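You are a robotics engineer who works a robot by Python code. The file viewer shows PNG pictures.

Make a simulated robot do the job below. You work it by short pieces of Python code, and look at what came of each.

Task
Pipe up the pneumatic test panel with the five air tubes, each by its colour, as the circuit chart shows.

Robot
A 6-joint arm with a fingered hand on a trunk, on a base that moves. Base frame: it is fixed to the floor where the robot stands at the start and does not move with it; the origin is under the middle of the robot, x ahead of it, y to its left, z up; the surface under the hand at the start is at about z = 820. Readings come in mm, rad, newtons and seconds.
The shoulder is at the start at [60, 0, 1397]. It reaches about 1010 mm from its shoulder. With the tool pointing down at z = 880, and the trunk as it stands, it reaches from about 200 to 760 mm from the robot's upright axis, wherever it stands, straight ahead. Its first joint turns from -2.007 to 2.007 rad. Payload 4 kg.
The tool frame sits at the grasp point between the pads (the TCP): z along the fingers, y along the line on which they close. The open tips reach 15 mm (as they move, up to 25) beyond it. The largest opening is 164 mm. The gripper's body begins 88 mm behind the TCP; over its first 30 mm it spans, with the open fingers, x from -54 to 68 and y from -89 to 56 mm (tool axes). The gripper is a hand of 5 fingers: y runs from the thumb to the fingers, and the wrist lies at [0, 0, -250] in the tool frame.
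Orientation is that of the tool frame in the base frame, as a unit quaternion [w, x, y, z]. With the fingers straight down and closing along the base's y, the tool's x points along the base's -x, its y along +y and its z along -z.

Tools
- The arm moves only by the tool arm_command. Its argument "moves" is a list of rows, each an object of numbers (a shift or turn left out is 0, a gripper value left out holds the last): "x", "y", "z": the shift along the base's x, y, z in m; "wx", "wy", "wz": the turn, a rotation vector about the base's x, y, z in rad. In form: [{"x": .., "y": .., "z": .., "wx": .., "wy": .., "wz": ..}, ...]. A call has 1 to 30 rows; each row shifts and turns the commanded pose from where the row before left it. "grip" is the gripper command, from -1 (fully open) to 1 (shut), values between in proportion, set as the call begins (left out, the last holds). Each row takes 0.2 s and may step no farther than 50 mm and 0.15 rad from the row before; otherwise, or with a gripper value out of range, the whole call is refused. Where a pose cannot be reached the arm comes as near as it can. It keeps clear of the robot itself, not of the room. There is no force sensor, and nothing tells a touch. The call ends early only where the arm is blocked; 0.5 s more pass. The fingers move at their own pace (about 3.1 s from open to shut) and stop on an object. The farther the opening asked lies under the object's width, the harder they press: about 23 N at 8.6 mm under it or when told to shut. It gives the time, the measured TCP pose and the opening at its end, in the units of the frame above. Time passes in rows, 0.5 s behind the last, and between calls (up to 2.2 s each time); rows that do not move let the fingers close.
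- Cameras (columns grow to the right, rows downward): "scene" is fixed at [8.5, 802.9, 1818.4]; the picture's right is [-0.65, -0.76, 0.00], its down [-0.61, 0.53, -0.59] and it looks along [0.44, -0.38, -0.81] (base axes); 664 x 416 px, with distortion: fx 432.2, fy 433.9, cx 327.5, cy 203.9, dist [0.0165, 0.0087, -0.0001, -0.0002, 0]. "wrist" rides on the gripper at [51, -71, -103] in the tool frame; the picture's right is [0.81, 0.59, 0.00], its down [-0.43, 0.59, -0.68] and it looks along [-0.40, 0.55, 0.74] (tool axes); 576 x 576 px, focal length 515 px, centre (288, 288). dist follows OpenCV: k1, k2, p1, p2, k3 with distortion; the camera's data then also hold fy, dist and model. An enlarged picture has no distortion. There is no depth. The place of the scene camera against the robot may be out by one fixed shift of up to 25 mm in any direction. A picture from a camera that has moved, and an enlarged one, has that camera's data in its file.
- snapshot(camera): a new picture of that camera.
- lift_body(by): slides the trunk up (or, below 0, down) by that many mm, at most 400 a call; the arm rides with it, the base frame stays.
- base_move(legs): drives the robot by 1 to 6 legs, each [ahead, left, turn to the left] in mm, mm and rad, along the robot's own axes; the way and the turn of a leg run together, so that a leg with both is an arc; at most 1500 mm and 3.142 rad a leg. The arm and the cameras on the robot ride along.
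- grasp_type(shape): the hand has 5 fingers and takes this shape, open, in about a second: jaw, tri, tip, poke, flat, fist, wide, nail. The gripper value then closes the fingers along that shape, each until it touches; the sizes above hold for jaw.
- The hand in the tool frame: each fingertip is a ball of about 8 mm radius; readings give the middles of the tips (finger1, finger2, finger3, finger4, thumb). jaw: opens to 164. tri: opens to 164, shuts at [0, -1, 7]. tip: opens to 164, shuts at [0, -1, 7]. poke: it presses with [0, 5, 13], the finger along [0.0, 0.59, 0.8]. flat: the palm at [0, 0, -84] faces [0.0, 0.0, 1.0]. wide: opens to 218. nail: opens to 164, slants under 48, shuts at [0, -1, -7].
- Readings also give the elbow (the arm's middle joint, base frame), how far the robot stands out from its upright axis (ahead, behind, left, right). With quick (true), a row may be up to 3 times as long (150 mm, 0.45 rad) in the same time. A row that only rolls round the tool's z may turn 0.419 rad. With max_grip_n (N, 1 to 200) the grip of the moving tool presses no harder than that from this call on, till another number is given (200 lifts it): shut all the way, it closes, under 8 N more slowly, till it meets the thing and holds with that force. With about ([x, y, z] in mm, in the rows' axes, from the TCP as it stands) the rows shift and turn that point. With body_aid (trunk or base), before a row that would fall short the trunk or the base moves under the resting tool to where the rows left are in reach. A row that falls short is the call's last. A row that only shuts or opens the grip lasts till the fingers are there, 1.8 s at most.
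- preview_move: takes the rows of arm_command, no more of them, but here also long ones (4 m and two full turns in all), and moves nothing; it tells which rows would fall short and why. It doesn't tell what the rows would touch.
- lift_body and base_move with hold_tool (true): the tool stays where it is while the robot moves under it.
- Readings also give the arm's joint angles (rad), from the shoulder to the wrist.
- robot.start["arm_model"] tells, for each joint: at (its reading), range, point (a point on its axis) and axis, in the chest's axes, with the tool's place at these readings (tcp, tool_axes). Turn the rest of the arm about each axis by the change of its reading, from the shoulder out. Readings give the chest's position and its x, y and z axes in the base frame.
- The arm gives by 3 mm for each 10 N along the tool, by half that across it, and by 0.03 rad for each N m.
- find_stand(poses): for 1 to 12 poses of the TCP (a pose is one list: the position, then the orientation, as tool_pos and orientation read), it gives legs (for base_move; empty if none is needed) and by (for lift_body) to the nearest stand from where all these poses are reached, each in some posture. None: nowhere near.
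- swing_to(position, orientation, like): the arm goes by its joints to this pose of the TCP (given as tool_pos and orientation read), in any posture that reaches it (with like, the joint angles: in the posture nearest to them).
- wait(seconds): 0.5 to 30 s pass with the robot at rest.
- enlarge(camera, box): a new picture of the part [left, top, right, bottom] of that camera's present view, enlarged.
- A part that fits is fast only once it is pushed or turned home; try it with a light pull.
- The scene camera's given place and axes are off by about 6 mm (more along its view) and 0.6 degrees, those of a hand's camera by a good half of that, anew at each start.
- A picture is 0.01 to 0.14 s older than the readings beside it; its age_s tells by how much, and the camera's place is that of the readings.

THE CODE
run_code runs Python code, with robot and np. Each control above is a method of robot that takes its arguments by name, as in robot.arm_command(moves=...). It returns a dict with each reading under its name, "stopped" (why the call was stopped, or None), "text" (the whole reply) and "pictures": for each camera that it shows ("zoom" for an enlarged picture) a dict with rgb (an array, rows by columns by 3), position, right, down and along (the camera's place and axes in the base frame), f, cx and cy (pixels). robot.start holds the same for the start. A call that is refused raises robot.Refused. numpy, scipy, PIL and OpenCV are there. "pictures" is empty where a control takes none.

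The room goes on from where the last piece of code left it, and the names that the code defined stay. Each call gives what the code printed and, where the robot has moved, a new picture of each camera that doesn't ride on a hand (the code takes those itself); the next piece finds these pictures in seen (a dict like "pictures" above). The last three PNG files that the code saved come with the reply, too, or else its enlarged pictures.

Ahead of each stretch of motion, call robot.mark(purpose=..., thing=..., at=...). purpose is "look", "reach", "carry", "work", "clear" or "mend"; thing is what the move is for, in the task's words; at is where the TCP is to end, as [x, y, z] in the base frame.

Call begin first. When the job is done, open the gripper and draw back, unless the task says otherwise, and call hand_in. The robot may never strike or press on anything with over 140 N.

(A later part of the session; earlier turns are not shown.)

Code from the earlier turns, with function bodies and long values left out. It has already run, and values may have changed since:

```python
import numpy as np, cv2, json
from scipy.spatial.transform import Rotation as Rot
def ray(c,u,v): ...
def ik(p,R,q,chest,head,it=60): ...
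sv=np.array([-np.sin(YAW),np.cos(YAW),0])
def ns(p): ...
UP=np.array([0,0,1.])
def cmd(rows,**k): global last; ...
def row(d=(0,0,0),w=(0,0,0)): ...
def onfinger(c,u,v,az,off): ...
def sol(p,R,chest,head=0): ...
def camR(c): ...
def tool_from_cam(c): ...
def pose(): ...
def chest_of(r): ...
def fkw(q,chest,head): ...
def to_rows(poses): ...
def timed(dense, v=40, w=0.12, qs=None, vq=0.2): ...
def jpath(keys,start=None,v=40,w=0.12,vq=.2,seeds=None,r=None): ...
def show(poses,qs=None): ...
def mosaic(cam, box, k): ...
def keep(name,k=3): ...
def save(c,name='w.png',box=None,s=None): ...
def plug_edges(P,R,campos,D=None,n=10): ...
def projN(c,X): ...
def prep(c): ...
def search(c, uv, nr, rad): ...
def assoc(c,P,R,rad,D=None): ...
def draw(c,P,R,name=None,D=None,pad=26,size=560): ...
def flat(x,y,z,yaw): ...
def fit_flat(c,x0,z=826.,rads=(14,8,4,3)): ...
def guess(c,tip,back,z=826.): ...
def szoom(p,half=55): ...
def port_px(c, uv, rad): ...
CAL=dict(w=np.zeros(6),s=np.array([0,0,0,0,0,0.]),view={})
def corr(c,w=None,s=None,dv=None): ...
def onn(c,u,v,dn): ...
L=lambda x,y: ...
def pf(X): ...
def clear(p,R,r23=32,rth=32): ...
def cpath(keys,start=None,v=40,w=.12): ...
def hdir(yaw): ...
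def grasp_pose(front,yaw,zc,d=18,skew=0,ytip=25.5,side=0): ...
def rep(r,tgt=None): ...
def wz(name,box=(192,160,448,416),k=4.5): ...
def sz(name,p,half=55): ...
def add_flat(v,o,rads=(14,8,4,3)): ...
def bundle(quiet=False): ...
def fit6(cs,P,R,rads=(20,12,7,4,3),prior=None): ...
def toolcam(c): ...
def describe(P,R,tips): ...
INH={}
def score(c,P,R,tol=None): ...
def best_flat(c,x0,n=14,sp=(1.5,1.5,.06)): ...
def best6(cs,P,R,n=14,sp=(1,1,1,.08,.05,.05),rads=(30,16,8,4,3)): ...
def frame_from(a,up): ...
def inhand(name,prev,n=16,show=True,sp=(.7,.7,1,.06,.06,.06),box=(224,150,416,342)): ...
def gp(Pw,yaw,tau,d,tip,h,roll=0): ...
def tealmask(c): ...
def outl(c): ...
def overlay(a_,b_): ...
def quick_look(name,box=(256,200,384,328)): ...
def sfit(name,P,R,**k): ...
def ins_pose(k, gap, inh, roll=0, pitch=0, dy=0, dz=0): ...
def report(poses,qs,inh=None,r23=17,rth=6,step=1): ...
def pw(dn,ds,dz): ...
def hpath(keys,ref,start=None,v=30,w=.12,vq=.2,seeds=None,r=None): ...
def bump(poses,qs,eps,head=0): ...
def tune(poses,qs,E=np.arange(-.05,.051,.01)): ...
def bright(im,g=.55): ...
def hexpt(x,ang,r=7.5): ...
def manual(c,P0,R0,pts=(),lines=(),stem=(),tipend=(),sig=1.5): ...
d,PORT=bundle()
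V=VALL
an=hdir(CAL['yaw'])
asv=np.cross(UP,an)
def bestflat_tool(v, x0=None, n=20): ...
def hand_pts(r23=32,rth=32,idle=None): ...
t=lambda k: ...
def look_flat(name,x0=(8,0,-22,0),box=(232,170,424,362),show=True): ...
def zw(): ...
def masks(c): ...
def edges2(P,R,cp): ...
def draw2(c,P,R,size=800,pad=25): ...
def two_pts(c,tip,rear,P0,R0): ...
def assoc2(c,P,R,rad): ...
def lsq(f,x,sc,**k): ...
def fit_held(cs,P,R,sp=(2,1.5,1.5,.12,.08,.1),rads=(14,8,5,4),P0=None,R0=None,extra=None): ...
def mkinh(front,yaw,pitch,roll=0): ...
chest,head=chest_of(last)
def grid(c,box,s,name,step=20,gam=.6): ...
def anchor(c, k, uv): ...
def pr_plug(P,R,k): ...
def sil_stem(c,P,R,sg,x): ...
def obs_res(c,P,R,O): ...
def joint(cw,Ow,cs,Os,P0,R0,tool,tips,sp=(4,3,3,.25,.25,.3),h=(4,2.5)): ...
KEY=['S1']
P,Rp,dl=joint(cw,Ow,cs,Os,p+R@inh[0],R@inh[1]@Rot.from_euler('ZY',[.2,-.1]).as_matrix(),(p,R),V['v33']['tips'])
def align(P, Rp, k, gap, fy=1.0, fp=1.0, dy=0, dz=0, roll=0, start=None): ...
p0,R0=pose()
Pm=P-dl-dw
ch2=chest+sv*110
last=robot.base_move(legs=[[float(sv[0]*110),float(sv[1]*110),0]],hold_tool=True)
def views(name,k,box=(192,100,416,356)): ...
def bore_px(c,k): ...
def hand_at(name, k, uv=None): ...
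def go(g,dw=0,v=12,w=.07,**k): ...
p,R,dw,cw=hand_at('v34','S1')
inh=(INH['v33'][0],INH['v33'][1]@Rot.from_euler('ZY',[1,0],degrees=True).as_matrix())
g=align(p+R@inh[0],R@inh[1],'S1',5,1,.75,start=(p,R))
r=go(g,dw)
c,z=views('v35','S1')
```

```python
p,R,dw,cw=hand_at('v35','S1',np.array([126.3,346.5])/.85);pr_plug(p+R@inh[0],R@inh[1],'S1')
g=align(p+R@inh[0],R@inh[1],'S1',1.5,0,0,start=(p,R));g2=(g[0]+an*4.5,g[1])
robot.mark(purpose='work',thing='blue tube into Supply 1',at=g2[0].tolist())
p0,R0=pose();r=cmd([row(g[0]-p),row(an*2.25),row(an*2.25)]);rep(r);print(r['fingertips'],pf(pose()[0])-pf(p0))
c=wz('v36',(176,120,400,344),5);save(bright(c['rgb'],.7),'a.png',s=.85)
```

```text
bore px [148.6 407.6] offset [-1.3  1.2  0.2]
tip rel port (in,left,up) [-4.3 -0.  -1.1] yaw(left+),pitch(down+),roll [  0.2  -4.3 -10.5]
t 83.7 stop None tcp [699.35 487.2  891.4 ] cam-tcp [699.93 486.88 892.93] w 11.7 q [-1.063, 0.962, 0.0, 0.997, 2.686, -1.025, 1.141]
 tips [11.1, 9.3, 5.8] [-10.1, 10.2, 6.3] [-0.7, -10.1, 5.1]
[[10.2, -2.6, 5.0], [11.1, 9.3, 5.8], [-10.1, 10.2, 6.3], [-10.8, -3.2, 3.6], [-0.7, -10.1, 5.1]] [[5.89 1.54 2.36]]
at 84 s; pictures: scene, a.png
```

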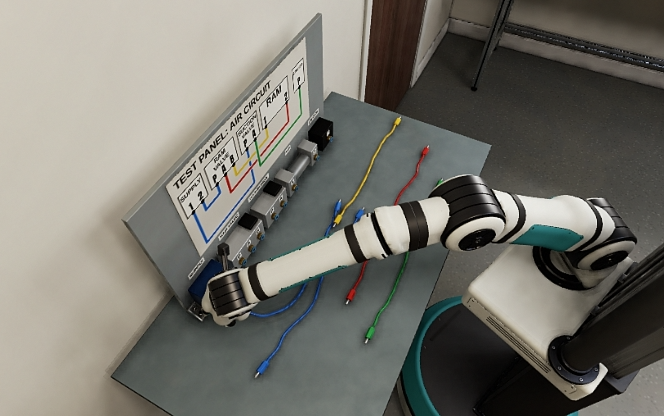

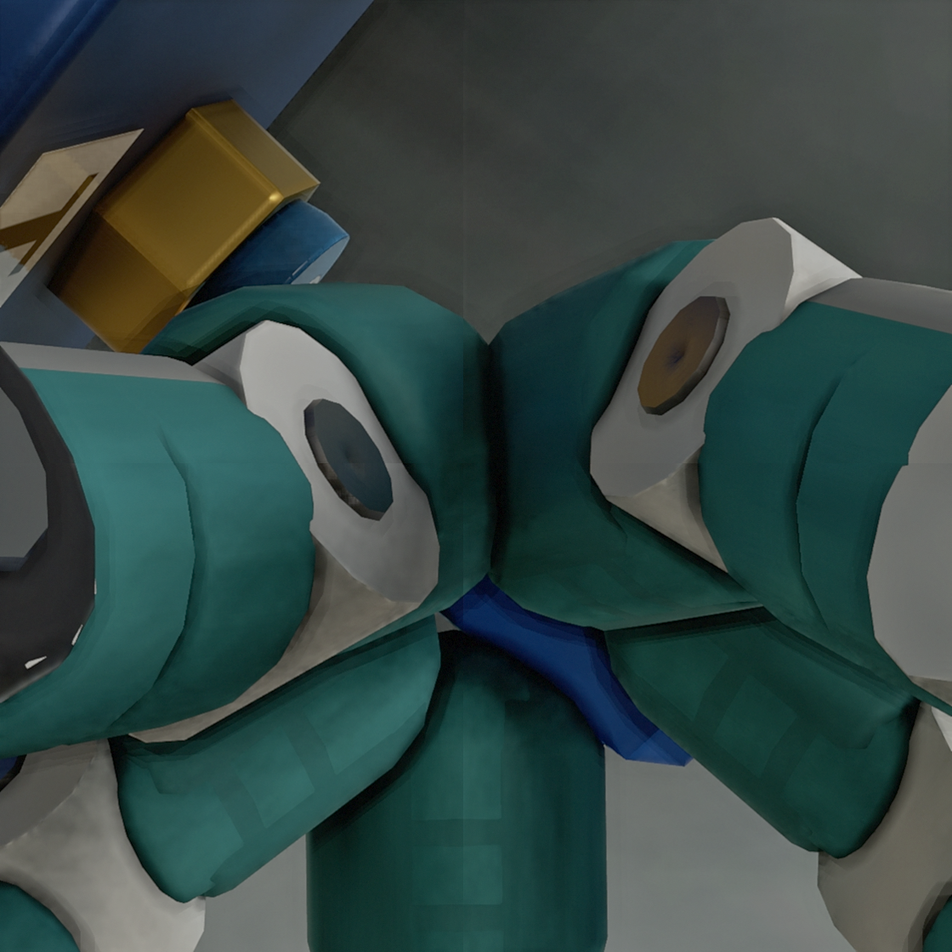

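```python
def track(a,b,uv,half=40,srch=190):
    # where the patch round uv of picture a lies in picture b
    A,B=V[a],V[b];f=lambda c:cv2.GaussianBlur(np.log(c['rgb'].astype(np.float32)+12),(0,0),1.2)
    u,v=int(uv[0]),int(uv[1]);T=f(A)[v-half:v+half,u-half:u+half];u2,v2=int(u-A['cx']+B['cx']),int(v-A['cy']+B['cy']);l,t=max(0,u2-half-srch),max(0,v2-half-srch)
    M=cv2.matchTemplate(f(B)[t:v2+half+srch,l:u2+half+srch],T,cv2.TM_CCOEFF_NORMED);y,x=np.unravel_index(M.argmax(),M.shape)
    return np.array([l+x+half+uv[0]-u,t+y+half+uv[1]-v]),round(float(M.max()),2)
def on_plane(cw,uv,k,dn):
    o,d=ray(cw,*uv);return o+d*((PORT[k]+an*dn-o)@an)/(d@an)
def at_depth(cw,uv,X):
    o,d=ray(cw,*uv);return o+d*((X-o)@d)
LM={'uv':np.array([160,262.]),'v':'v35'};LM['X']=at_depth(cw,LM['uv'],PORT['S1']+an*6+UP*6-asv*6);print(pf(LM['X']))
def hand_lm(name):
    uv,sc=track(LM['v'],name,LM['uv'],50,260);c=corr(V[name]);o,d=ray(c,*uv);dw=LM['X']-d*((LM['X']-o)@d)-o;p,R=tool_from_cam(V[name]);print('landmark',uv,sc,'offset',pf(PORT['S1']+dw)[0].round(1));return p+dw,R,dw
def rear_shift(a,b,uv):
    u2,sc=track(a,b,uv,22,70);d=(u2-[V[b]['cx'],V[b]['cy']])-(np.array(uv)-[V[a]['cx'],V[a]['cy']]);print('rear moved px',d,sc,'mm',(d*150/V[b]['f']).round(1));return d
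p,R,dw=hand_lm('v36');pr_plug(p+R@inh[0],R@inh[1],'S1');rear_shift('v35','v36',(705,992))
r=cmd([row(an*1.5),row(an*1.5)]);rep(r);print(r['fingertips'])
c=wz('v37',(176,120,400,344),5);save(bright(c['rgb'],.7),'a.png',s=.85)
p,R,dw=hand_lm('v37');pr_plug(p+R@inh[0],R@inh[1],'S1');rear_shift('v35','v37',(705,992))
```

```text
[[ 3.71 -7.95  5.05]]
landmark [343. 239.] 0.97 offset [-0.8 -0.1 -0.1]
tip rel port (in,left,up) [2.1 0.3 0.9] yaw(left+),pitch(down+),roll [  0.2  -4.3 -10.4]
rear moved px [14.  4.] 0.97 mm [0.8 0.2]
t 84.7 stop None tcp [701.12 486.49 890.8 ] cam-tcp [702.67 487.11 891.63] w 11.7 q [-1.061, 0.967, 0.0, 0.984, 2.688, -1.03, 1.136]
 tips [12.1, 10.4, 7.1] [-10.1, 10.5, 6.2] [-0.7, -10.1, 5.1]
[[10.2, -2.6, 5.0], [12.1, 10.4, 7.1], [-10.1, 10.5, 6.2], [-10.8, -3.2, 3.6], [-0.7, -10.1, 5.1]]
landmark [369. 267.] 0.96 offset [-2.1  0.4 -0.1]
tip rel port (in,left,up) [ 3.9 -0.2  2.3] yaw(left+),pitch(down+),roll [  0.3  -4.2 -10.5]
rear moved px [39. 20.] 0.89 mm [2.3 1.2]
at 85 s; pictures: scene, a.png
```

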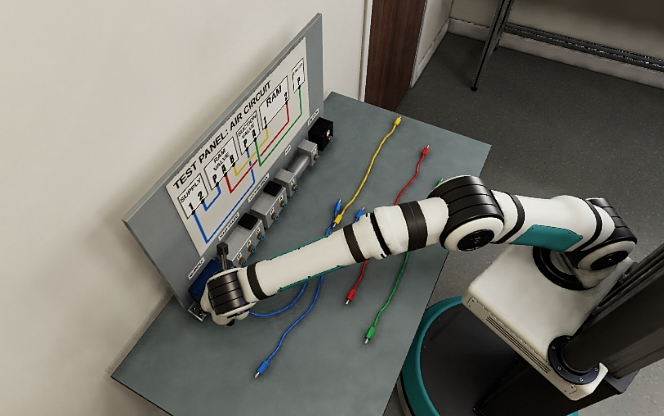

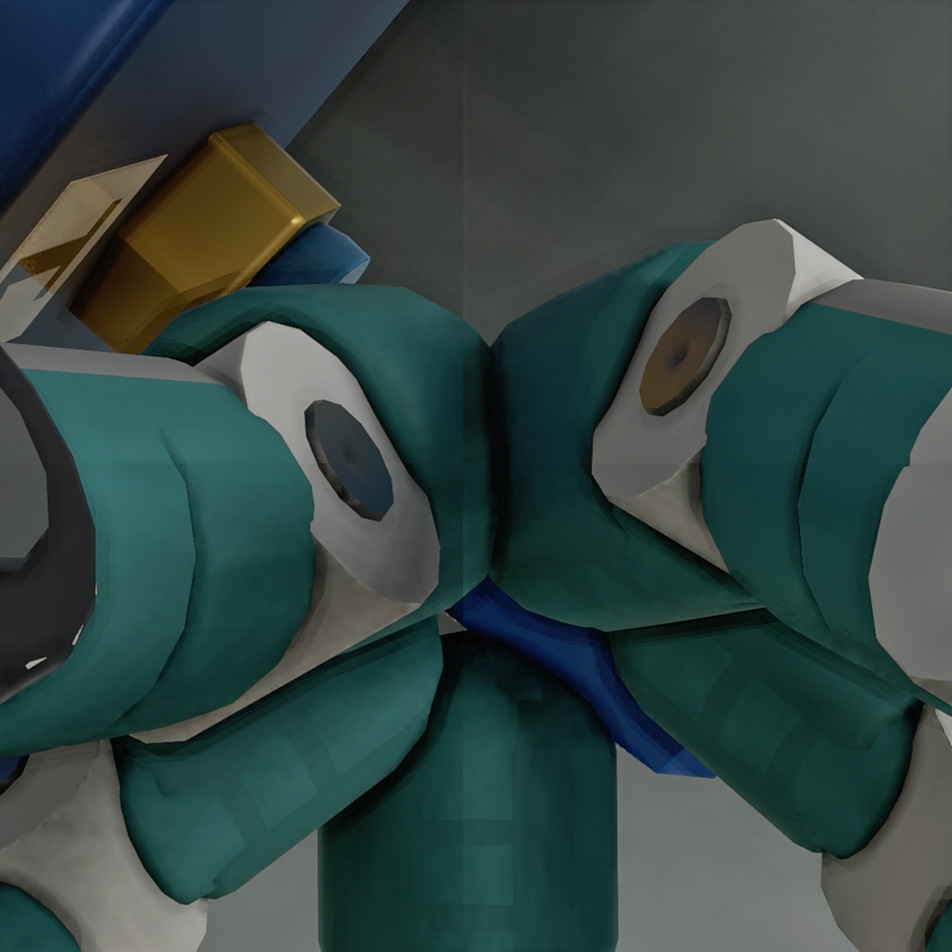

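```python
r=cmd([row((0,0,-1.5)),row((0,0,-1.5))]);rep(r);print(r['fingertips'])
c=wz('v38',(176,120,400,344),5);save(bright(c['rgb'],.7),'a.png',s=.85)
p,R,dw=hand_lm('v38');pr_plug(p+R@inh[0],R@inh[1],'S1');rear_shift('v37','v38',(705+80+39,992-100+20))
w=robot.snapshot(camera='wrist')['pictures']['wrist'];save(bright(w['rgb'],.7),'b.png',s=1.7)
```

```text
t 85.7 stop None tcp [702.6  486.97 888.8 ] cam-tcp [702.98 485.58 888.75] w 11.7 q [-1.059, 0.967, 0.0, 0.993, 2.684, -1.021, 1.141]
 tips [10.9, 10.0, 6.2] [-9.5, 10.4, 7.0] [-0.7, -10.1, 5.1]
[[10.2, -2.6, 5.0], [10.9, 10.0, 6.2], [-9.5, 10.4, 7.0], [-10.8, -3.2, 3.6], [-0.7, -10.1, 5.1]]
landmark [354. 285.] 0.94 offset [-1.4  0.8  0.1]
tip rel port (in,left,up) [ 4.6 -0.  -3. ] yaw(left+),pitch(down+),roll [  0.2  -4.5 -10.4]
rear moved px [-12.  -4.] 1.0 mm [-0.7 -0.2]
at 86 s; pictures: scene, a.png, b.png
```

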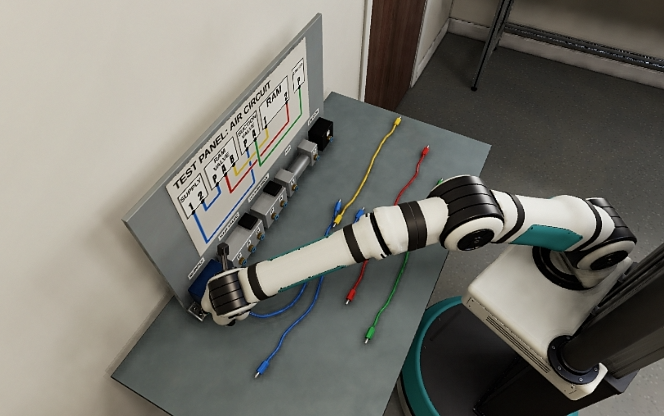

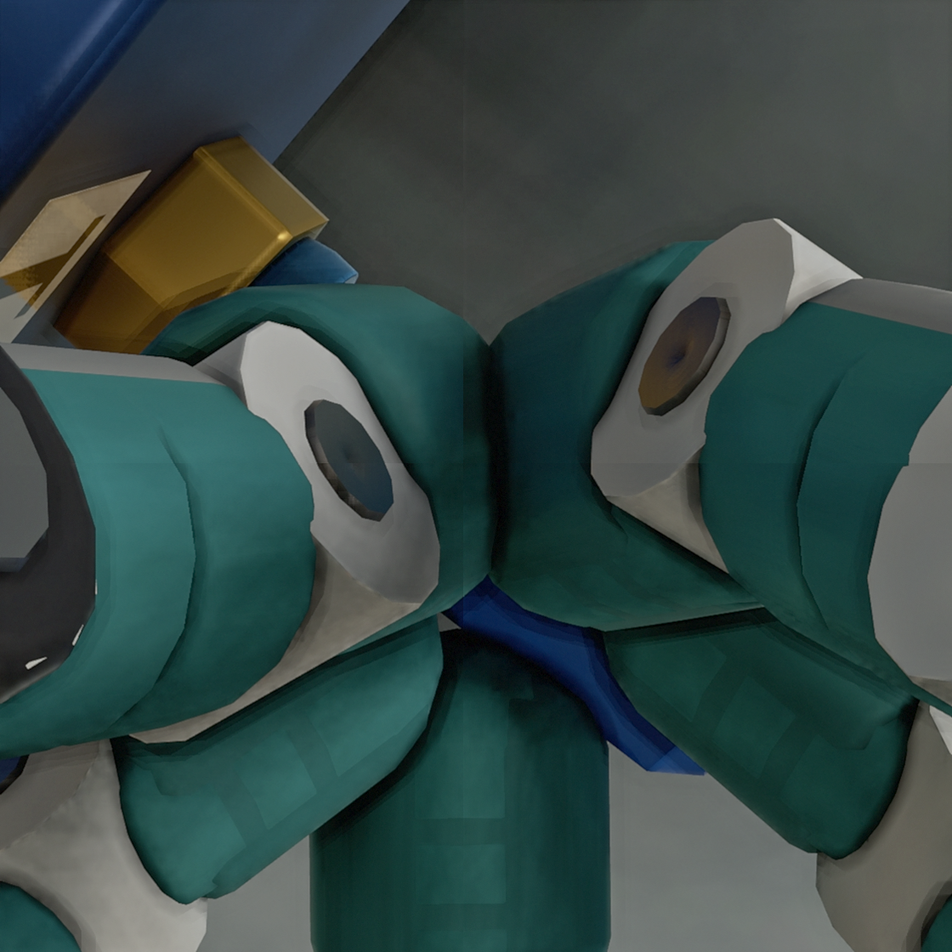

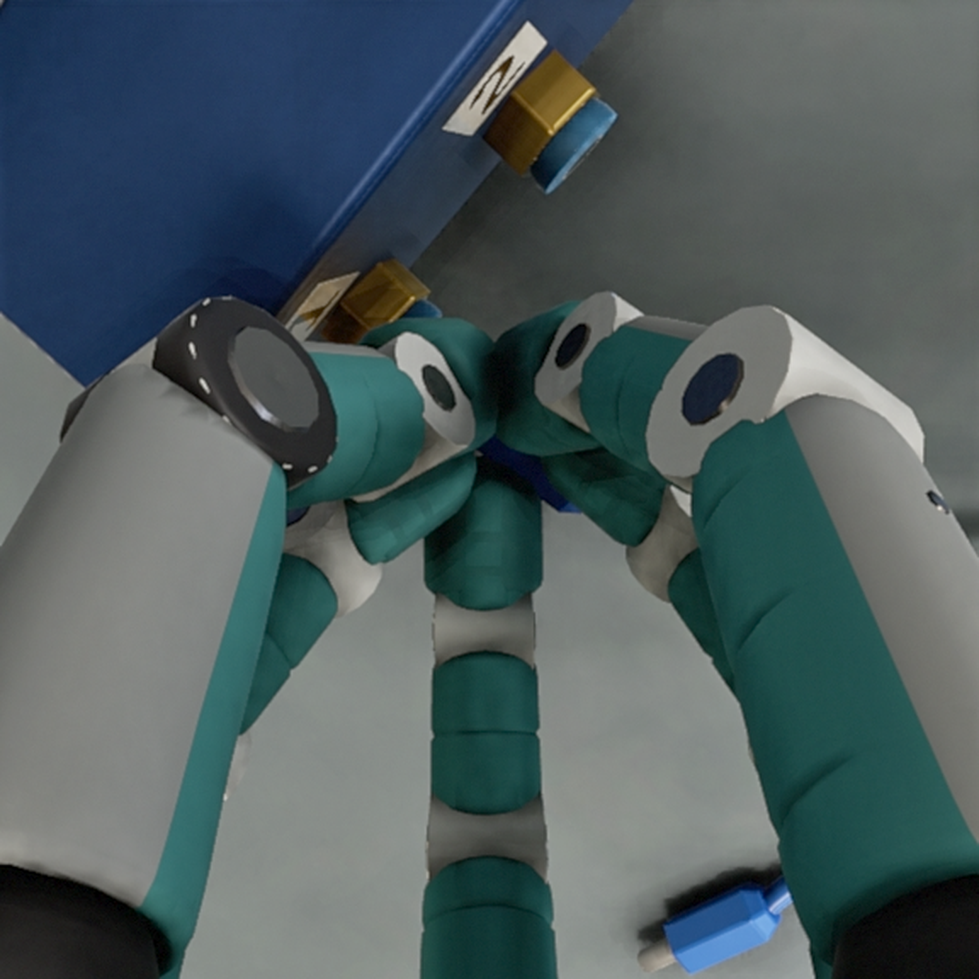

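```python
r=cmd([row(an*1.5),row(an*1.5)]);rep(r);print(r['fingertips'])
c=wz('v39',(176,120,400,344),5);save(bright(c['rgb'],.7),'a.png',s=.85)
p,R,dw=hand_lm('v39');pr_plug(p+R@inh[0],R@inh[1],'S1');rear_shift('v38','v39',(705+80+27,992-100+16))
```

```text
t 86.4 stop None tcp [704.09 486.37 888.4 ] cam-tcp [703.8  485.34 888.93] w 11.7 q [-1.058, 0.974, 0.0, 0.979, 2.686, -1.025, 1.134]
 tips [10.9, 10.0, 6.2] [-10.2, 11.4, 6.9] [-0.7, -10.1, 5.1]
[[10.2, -2.6, 5.0], [10.9, 10.0, 6.2], [-10.2, 11.4, 6.9], [-10.8, -3.2, 3.6], [-0.7, -10.1, 5.1]]
landmark [379. 316.] 0.81 offset [-0.3  0.7  0.2]
tip rel port (in,left,up) [ 6.6 -0.4 -2.8] yaw(left+),pitch(down+),roll [  0.3  -4.3 -10.4]
rear moved px [5. 4.] 0.99 mm [0.3 0.2]
at 87 s; pictures: scene, a.png
```

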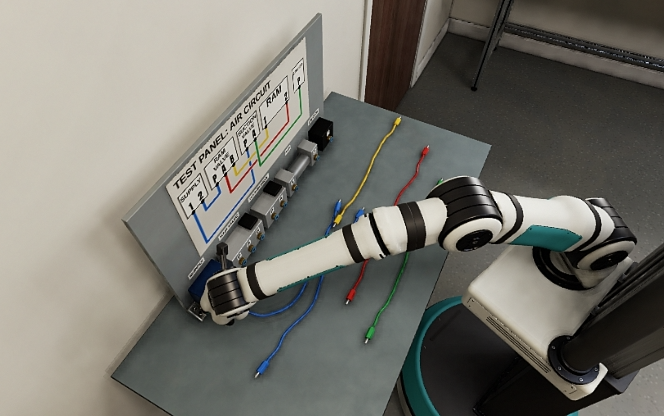

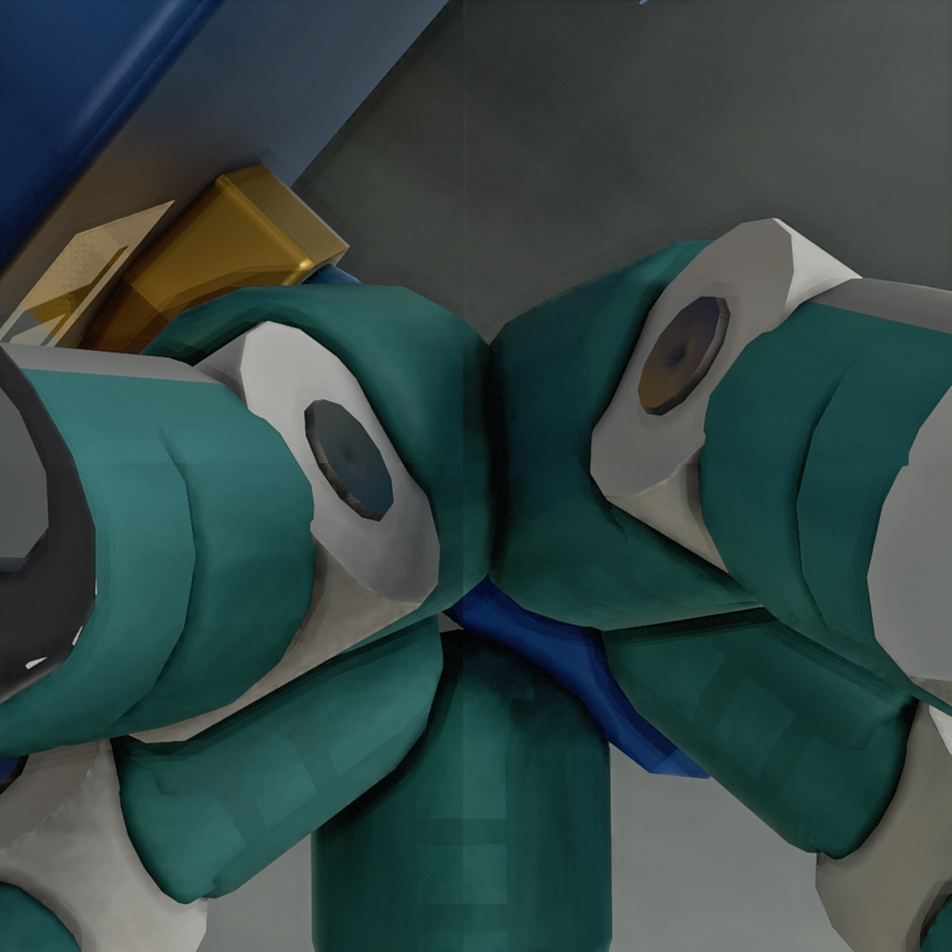

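```python
r=cmd([row(an*2+UP*.8),row(an*2+UP*.7)]);rep(r);print(r['fingertips'])
c=wz('v40',(176,120,400,344),5);save(bright(c['rgb'],.7),'a.png',s=.85)
u,sc=track('v39','v40',(290,208),30,150);print('fitting moved mm',((u-[290,208])*145/c['f']).round(1),sc);rear_shift('v39','v40',(705+80+32,992-100+20))
```

```text
t 87.2 stop None tcp [707.48 484.9  890.1 ] cam-tcp [707.57 484.63 890.19] w 11.7 q [-1.054, 0.983, 0.0, 0.958, 2.691, -1.035, 1.124]
 tips [10.8, 9.8, 6.1] [-10.2, 11.4, 6.9] [-0.7, -10.1, 5.1]
[[10.2, -2.6, 5.0], [10.8, 9.8, 6.1], [-10.2, 11.4, 6.9], [-10.8, -3.2, 3.6], [-0.7, -10.1, 5.1]]
fitting moved mm [2.6 2.2] 0.98
rear moved px [25. 21.] 0.99 mm [1.5 1.2]
at 88 s; pictures: scene, a.png
```

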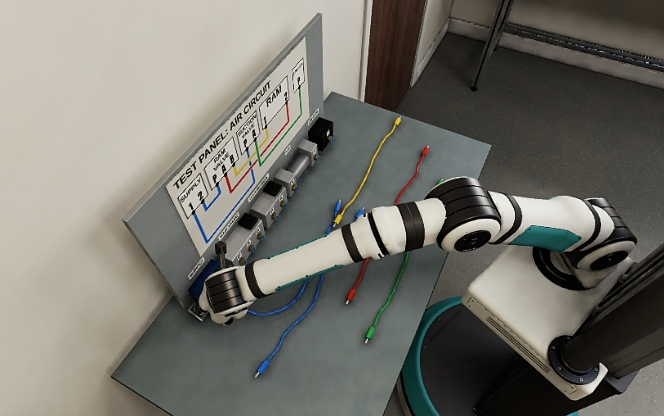

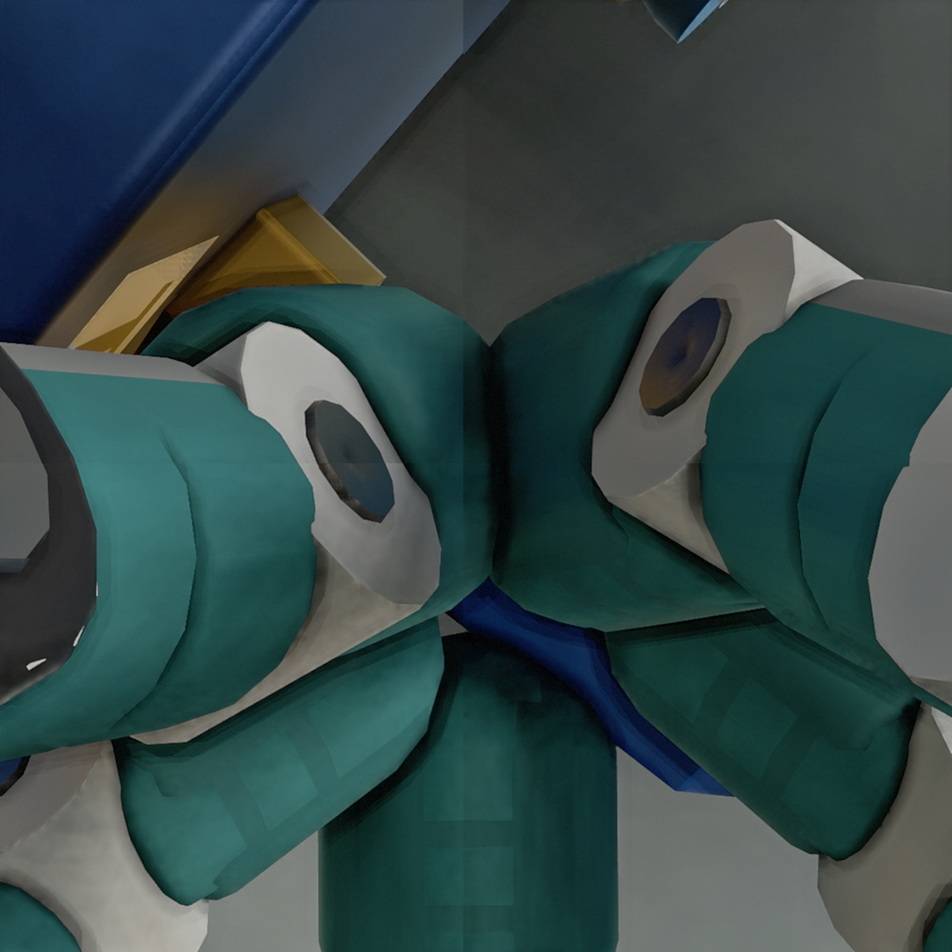

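```python
c=wz('v40w',(150,10,400,344),4);save(bright(c['rgb'],.7),'a.png',s=.8)
grid(V['v40'],(660,700,960,1000),3,'b.png',50,.5)
print(ns(tool_from_cam(c)[0]),ns(tool_from_cam(V['v40'])[0]))
cw=corr(c)
for k in('S1','S2'): print(k,projN(cw,PORT[k][None])*.8)
```

```text
[707.8  484.57 890.29] [707.8  484.57 890.29]
S1 [[341.43 684.42]]
S2 [[664.25 332.02]]
at 88 s; pictures: a.png, b.png
```

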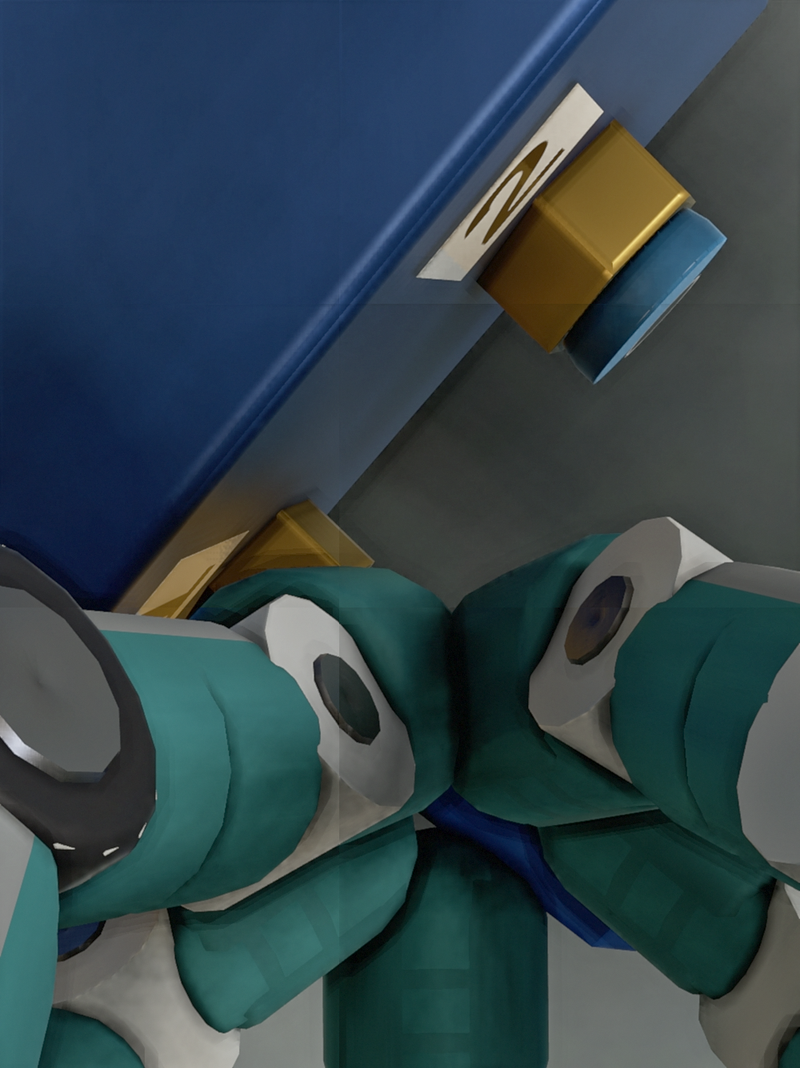

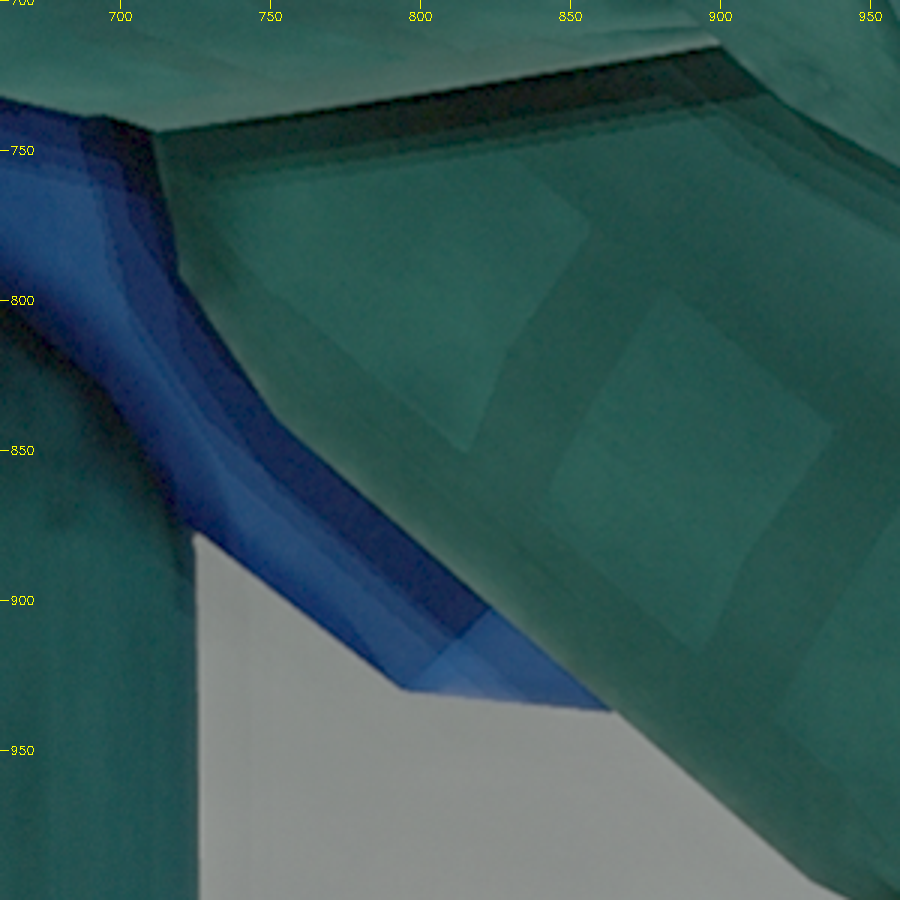

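```python
def in_bore(name,k,Ow,dw,h=(8,2),roll0=-10):
    c=corr(V[name]);c['position']=c['position']+dw;p,R=tool_from_cam(V[name]);p=p+dw;T=V[name]['tips'];mid=p+R@(T[1]+T[2])/2
    def mk(x):
        Rp=Rot.from_euler('ZYX',[CAL['yaw']+x[1],x[2],x[3]]).as_matrix();return PORT[k]+asv*x[4]+UP*x[5]-Rp[:,0]*(13.5-x[0]),Rp
    def f(x):
        P,Rp=mk(x);m=Rp.T@(mid-P);return np.r_[obs_res(c,P,Rp,Ow),m[1]/1.,(m[2]-h[0])/h[1],x[4:6]/.6,(x[3]-np.radians(roll0))/.2]
    o=lsq(f,np.array([5,0,0,0,0,0.]),[.3,.02,.02,.02,.3,.3]);P,Rp=mk(o.x);sd=np.sqrt(np.diag(np.linalg.pinv(o.jac.T@o.jac)))
    print('res',o.fun.round(1),'depth %.1f'%o.x[0],'yaw,pitch,roll',np.degrees(o.x[1:4]).round(1),'sd',sd[0].round(1),np.degrees(sd[1:4]).round(1),'mouth',o.x[4:].round(1))
    print(' pinch in plug',(Rp.T@(mid-P)).round(1),'pinch rel port',(pf(mid)[0]-pf(PORT[k])[0]).round(1));return P,Rp
cw2,dw=anchor(V['v40w'],'S2',np.array([662.5,317])/.8);print(pf(PORT['S1']+dw))
Ow=[('p',hexpt(-24,60),(794,930),2),('l',(hexpt(0,60),hexpt(-24,60)),[(726,877)],1.5),('l',(hexpt(-24,60),hexpt(-28,60,5)),[(864,937)],2),('l',(hexpt(-24,60),hexpt(-24,120)),[(823,903)],2.5)]
P,Rp=in_bore('v40','S1',Ow,dw)
c=corr(V['v40']);c['position']=c['position']+dw;save(draw2(c,P,Rp),'a.png')
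```

```text
[[-0.9   0.71 -0.  ]]
res [ 0.2 -0.  -0.4  0.2  0.   0.6  0.2 -0.4 -0.2  0.6] depth 4.7 yaw,pitch,roll [  2.1 -11.1  -3.3] sd 0.5 [2.2 4.2 6.4] mouth [-0.3 -0.1]
 pinch in plug [-14.4   0.6   8.4] pinch rel port [-24.4  -0.1   3.6]
at 88 s; pictures: a.png
```

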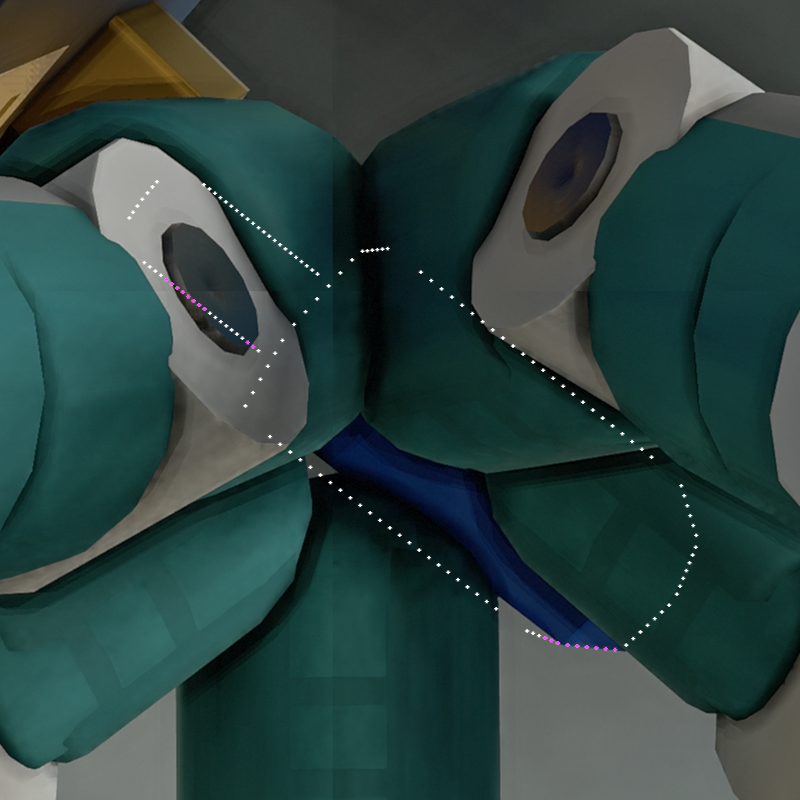

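```python
def about(pt,rv,d,start=None):
    p,R=start or pose();D=Rot.from_rotvec(rv).as_matrix();return pt+d+D@(p-pt),D@R
def arc(pt_tool,rv,d,n):
    p,R=pose();pt=p+R@pt_tool;return [(p,R)]+[about(pt,rv*t,np.array(d)*t,(p,R)) for t in np.arange(1,n+1)/n]
T=np.array(last['fingertips']);pin=(T[1]+T[2])/2
ps=arc(pin,-asv*np.radians(20),an*1.0+UP*4,4);print(np.degrees(np.arccos(-ps[-1][1][2,2])),ik(*ps[-1],last['joint angles'],*chest_of(last)))
r=cmd(to_rows(ps));rep(r);print(r['fingertips'])
c=wz('v41',(176,60,400,344),4.5);save(bright(c['rgb'],.7),'a.png',s=.85)
z=sz('v41',PORT['S1']-an*6,28);grid(z,(182,100,482,320),3.3,'b.png',20,.6)
```

```text
43.83461321714197 (array([-1.12,  0.87,  0.  ,  1.29,  2.17, -0.78,  1.67]), np.float64(1.0825855935907319e-07))
t 88.9 stop None tcp [707.04 486.48 897.5 ] cam-tcp [707.98 484.81 898.62] w 11.5 q [-1.126, 0.86, 0.0, 1.286, 2.175, -0.789, 1.674]
 tips [11.3, 8.8, 6.3] [-11.6, 13.0, 7.6] [-0.7, -10.1, 5.1]
[[10.2, -2.6, 5.0], [11.3, 8.8, 6.3], [-11.6, 13.0, 7.6], [-10.8, -3.2, 3.6], [-0.7, -10.1, 5.1]]
at 89 s; pictures: scene, a.png, b.png
```

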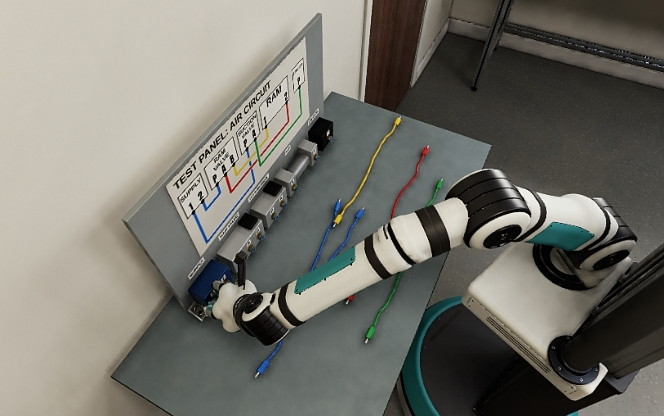

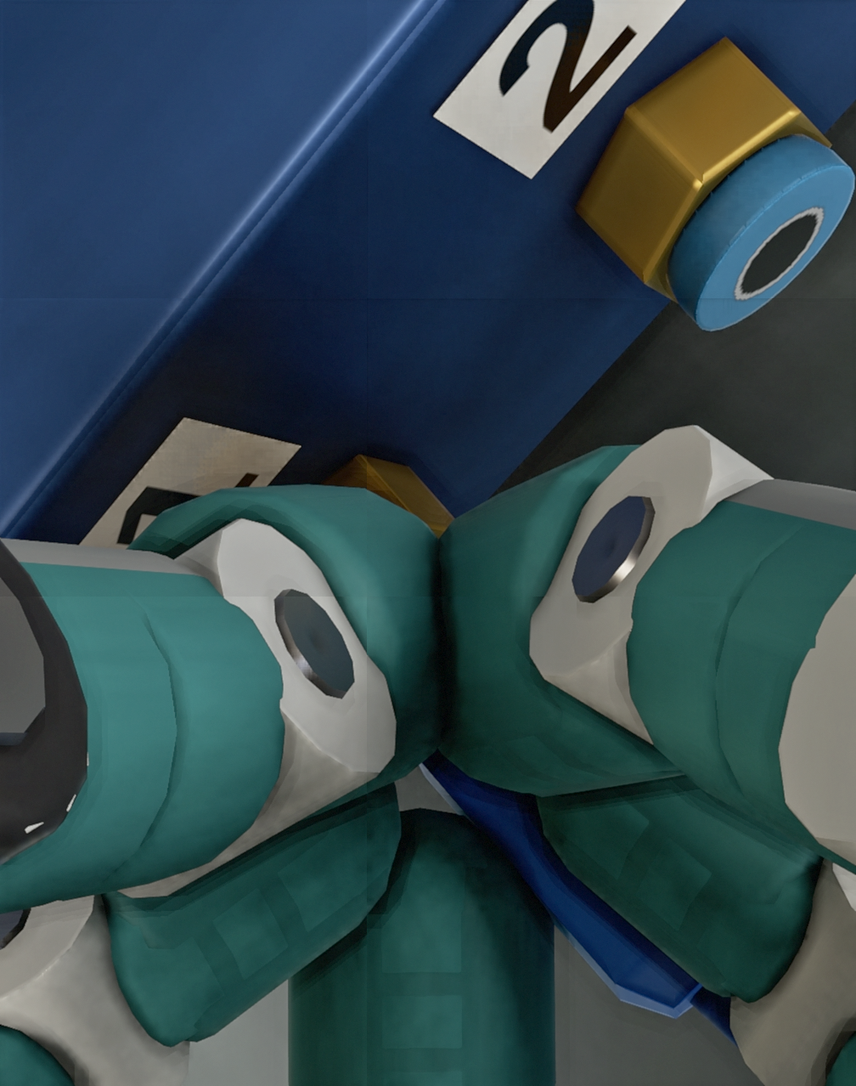

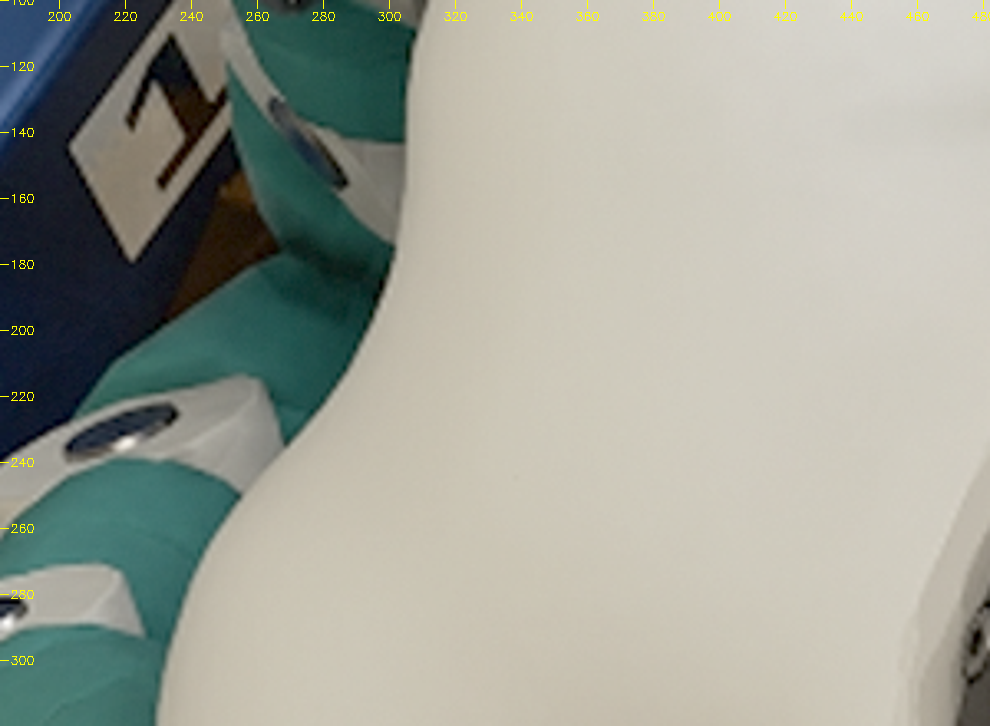

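```python
grid(V['v41'],(600,1000,900,1278),3.2,'a.png',20,.5)
uv=bore_px(V['v41'],'S2');cw2,dw=anchor(V['v41'],'S2',uv);print(uv,pf(PORT['S1']+dw))
```

```text
[917.22 298.67] [[-1.98  0.96 -0.65]]
at 89 s; pictures: a.png
```

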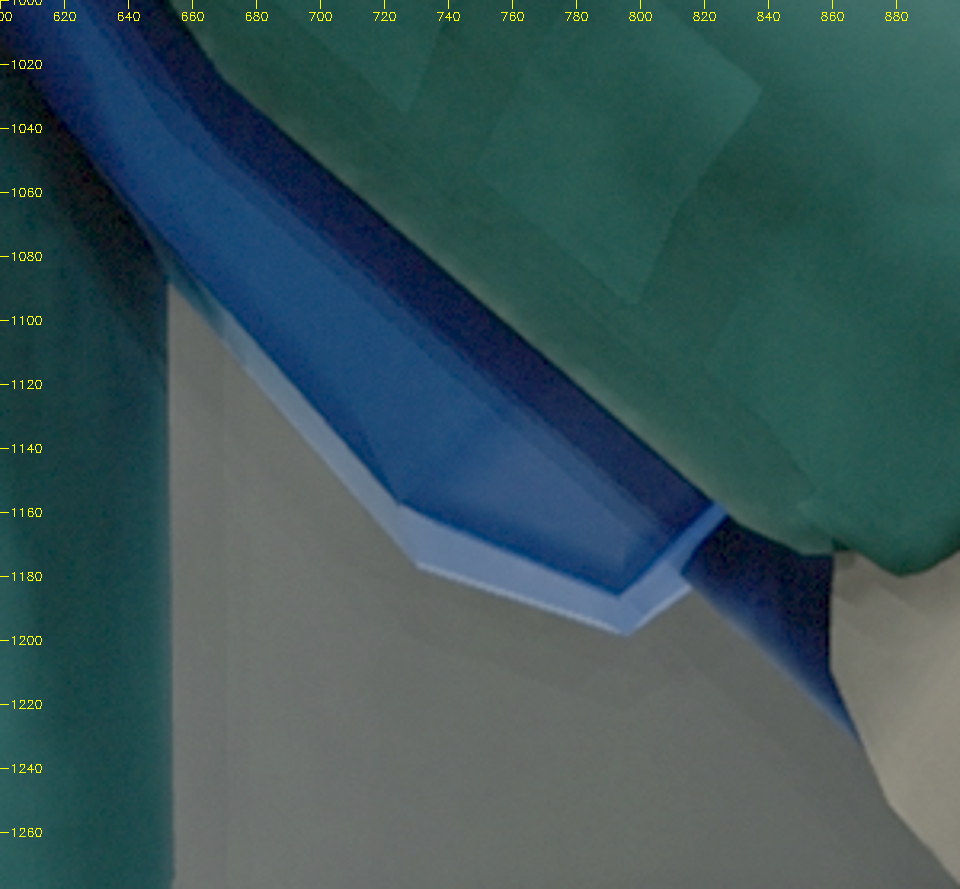

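```python
Ow=[('p',hexpt(-24,60),(725,1157),2),('p',hexpt(-24,0),(731,1177),1.5),('p',hexpt(-28,60,5),(793,1186),1.5),('p',hexpt(-28,0,5),(796,1198),1.5),('l',(hexpt(0,0),hexpt(-24,0)),[(653,1089),(680,1120)],1.2),('l',(hexpt(-28,60,5),hexpt(-28,120,5)),[(820,1161)],1.5)]
P,Rp=in_bore('v41','S1',Ow,dw,h=(7,3),roll0=-3)
c=corr(V['v41']);c['position']=c['position']+dw;save(draw2(c,P,Rp),'a.png')
```

```text
res [-0.1  0.4 -0.1  0.   0.5  0.1 -0.2  0.2  0.   0.2  0.5  0.6  0.5  0.1 -0.  -0.3] depth 5.3 yaw,pitch,roll [ 2.1  1.8 -6.1] sd 0.1 [0.5 0.8 0.9] mouth [ 0.1 -0. ]
 pinch in plug [-13.3   0.6   8.5] pinch rel port [-21.2   0.8   9. ]
at 89 s; pictures: a.png
```

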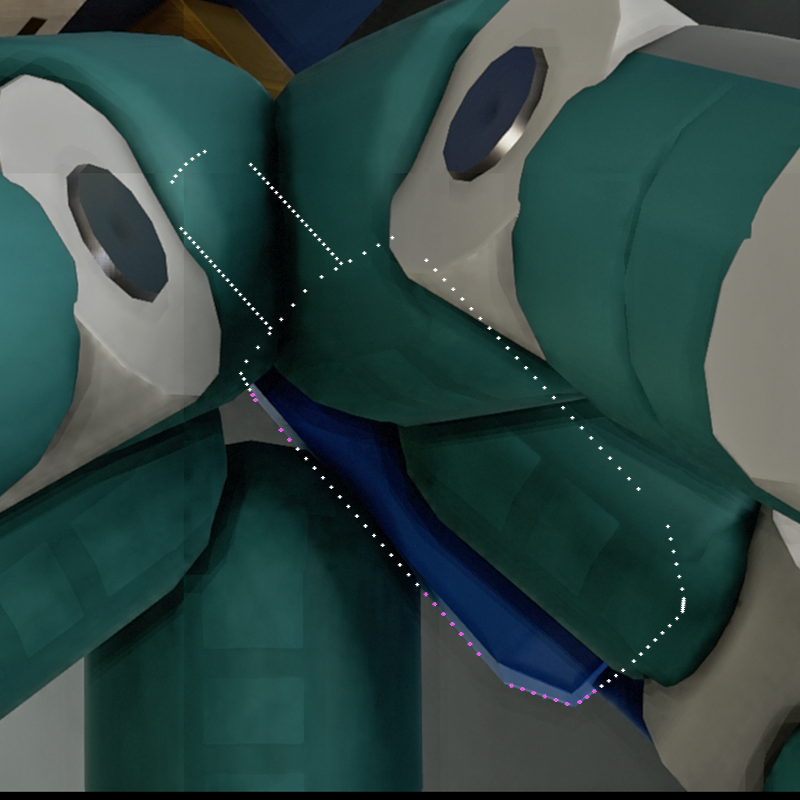

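```python
r=cmd([row(an*2-UP*.3),row(an*2-UP*.3)]);rep(r);print(r['fingertips'])
c=wz('v42',(176,60,420,364),4.5);save(bright(c['rgb'],.7),'a.png',s=.8)
u,sc=track('v41','v42',(917,299),50,150);print('port moved mm',((u-[917,299])*140/c['f']).round(1),sc);rear_shift('v41','v42',(785,1185))
```

```text
t 89.7 stop None tcp [710.25 487.23 895.4 ] cam-tcp [709.9  485.9  896.02] w 11.5 q [-1.122, 0.871, 0.0, 1.271, 2.18, -0.792, 1.663]
 tips [11.3, 8.8, 6.3] [-11.6, 13.0, 7.6] [-0.7, -10.1, 5.1]
[[10.2, -2.6, 5.0], [11.3, 8.8, 6.3], [-11.6, 13.0, 7.6], [-10.8, -3.2, 3.6], [-0.7, -10.1, 5.1]]
port moved mm [2.  1.6] 0.97
rear moved px [28. 15.] 0.92 mm [1.8 1. ]
at 90 s; pictures: scene, a.png
```

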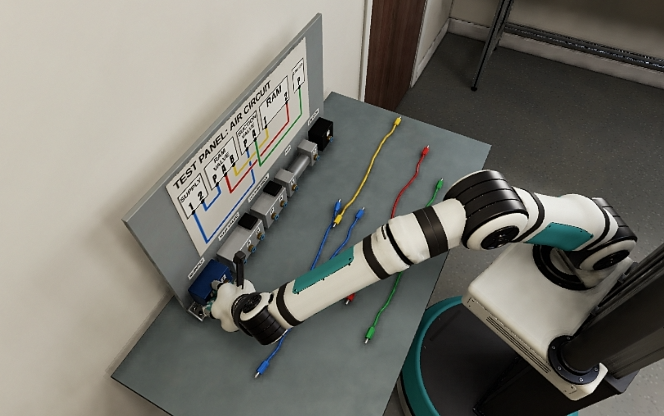

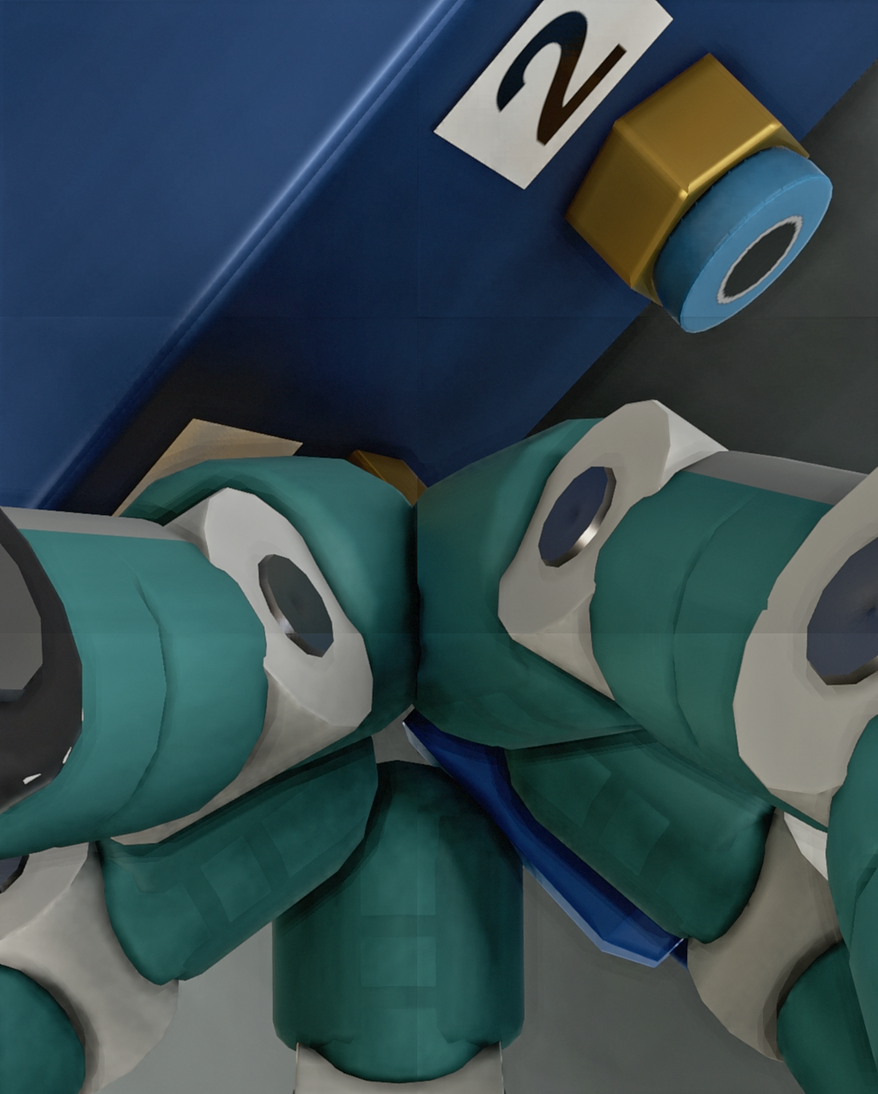

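```python
p,R=pose()
robot.mark(purpose='work',thing='blue tube into Supply 1',at=(p+an*2+UP*12).tolist())
r=cmd([row(an*1.5+UP*4.5),row(an*.5+UP*4.5),row(UP*3)],grip=.52);rep(r);print(r['fingertips'])
c=wz('v43',(176,100,420,404),4.5);save(bright(c['rgb'],.7),'a.png',s=.8)
w=robot.snapshot(camera='wrist')['pictures']['wrist'];save(bright(w['rgb'],.7),'b.png',s=1.5)
```

```text
t 90.8 stop None tcp [713.67 487.69 909.1 ] cam-tcp [713.66 486.33 909.5 ] w 42.2 q [-1.119, 0.859, 0.0, 1.258, 2.197, -0.803, 1.634]
 tips [16.8, 22.1, 7.1] [-16.5, 22.4, 6.3] [0.0, -31.0, 5.8]
[[26.0, -7.9, 6.7], [16.8, 22.1, 7.1], [-16.5, 22.4, 6.3], [-24.5, -6.3, 4.3], [0.0, -31.0, 5.8]]
at 91 s; pictures: scene, a.png, b.png
```

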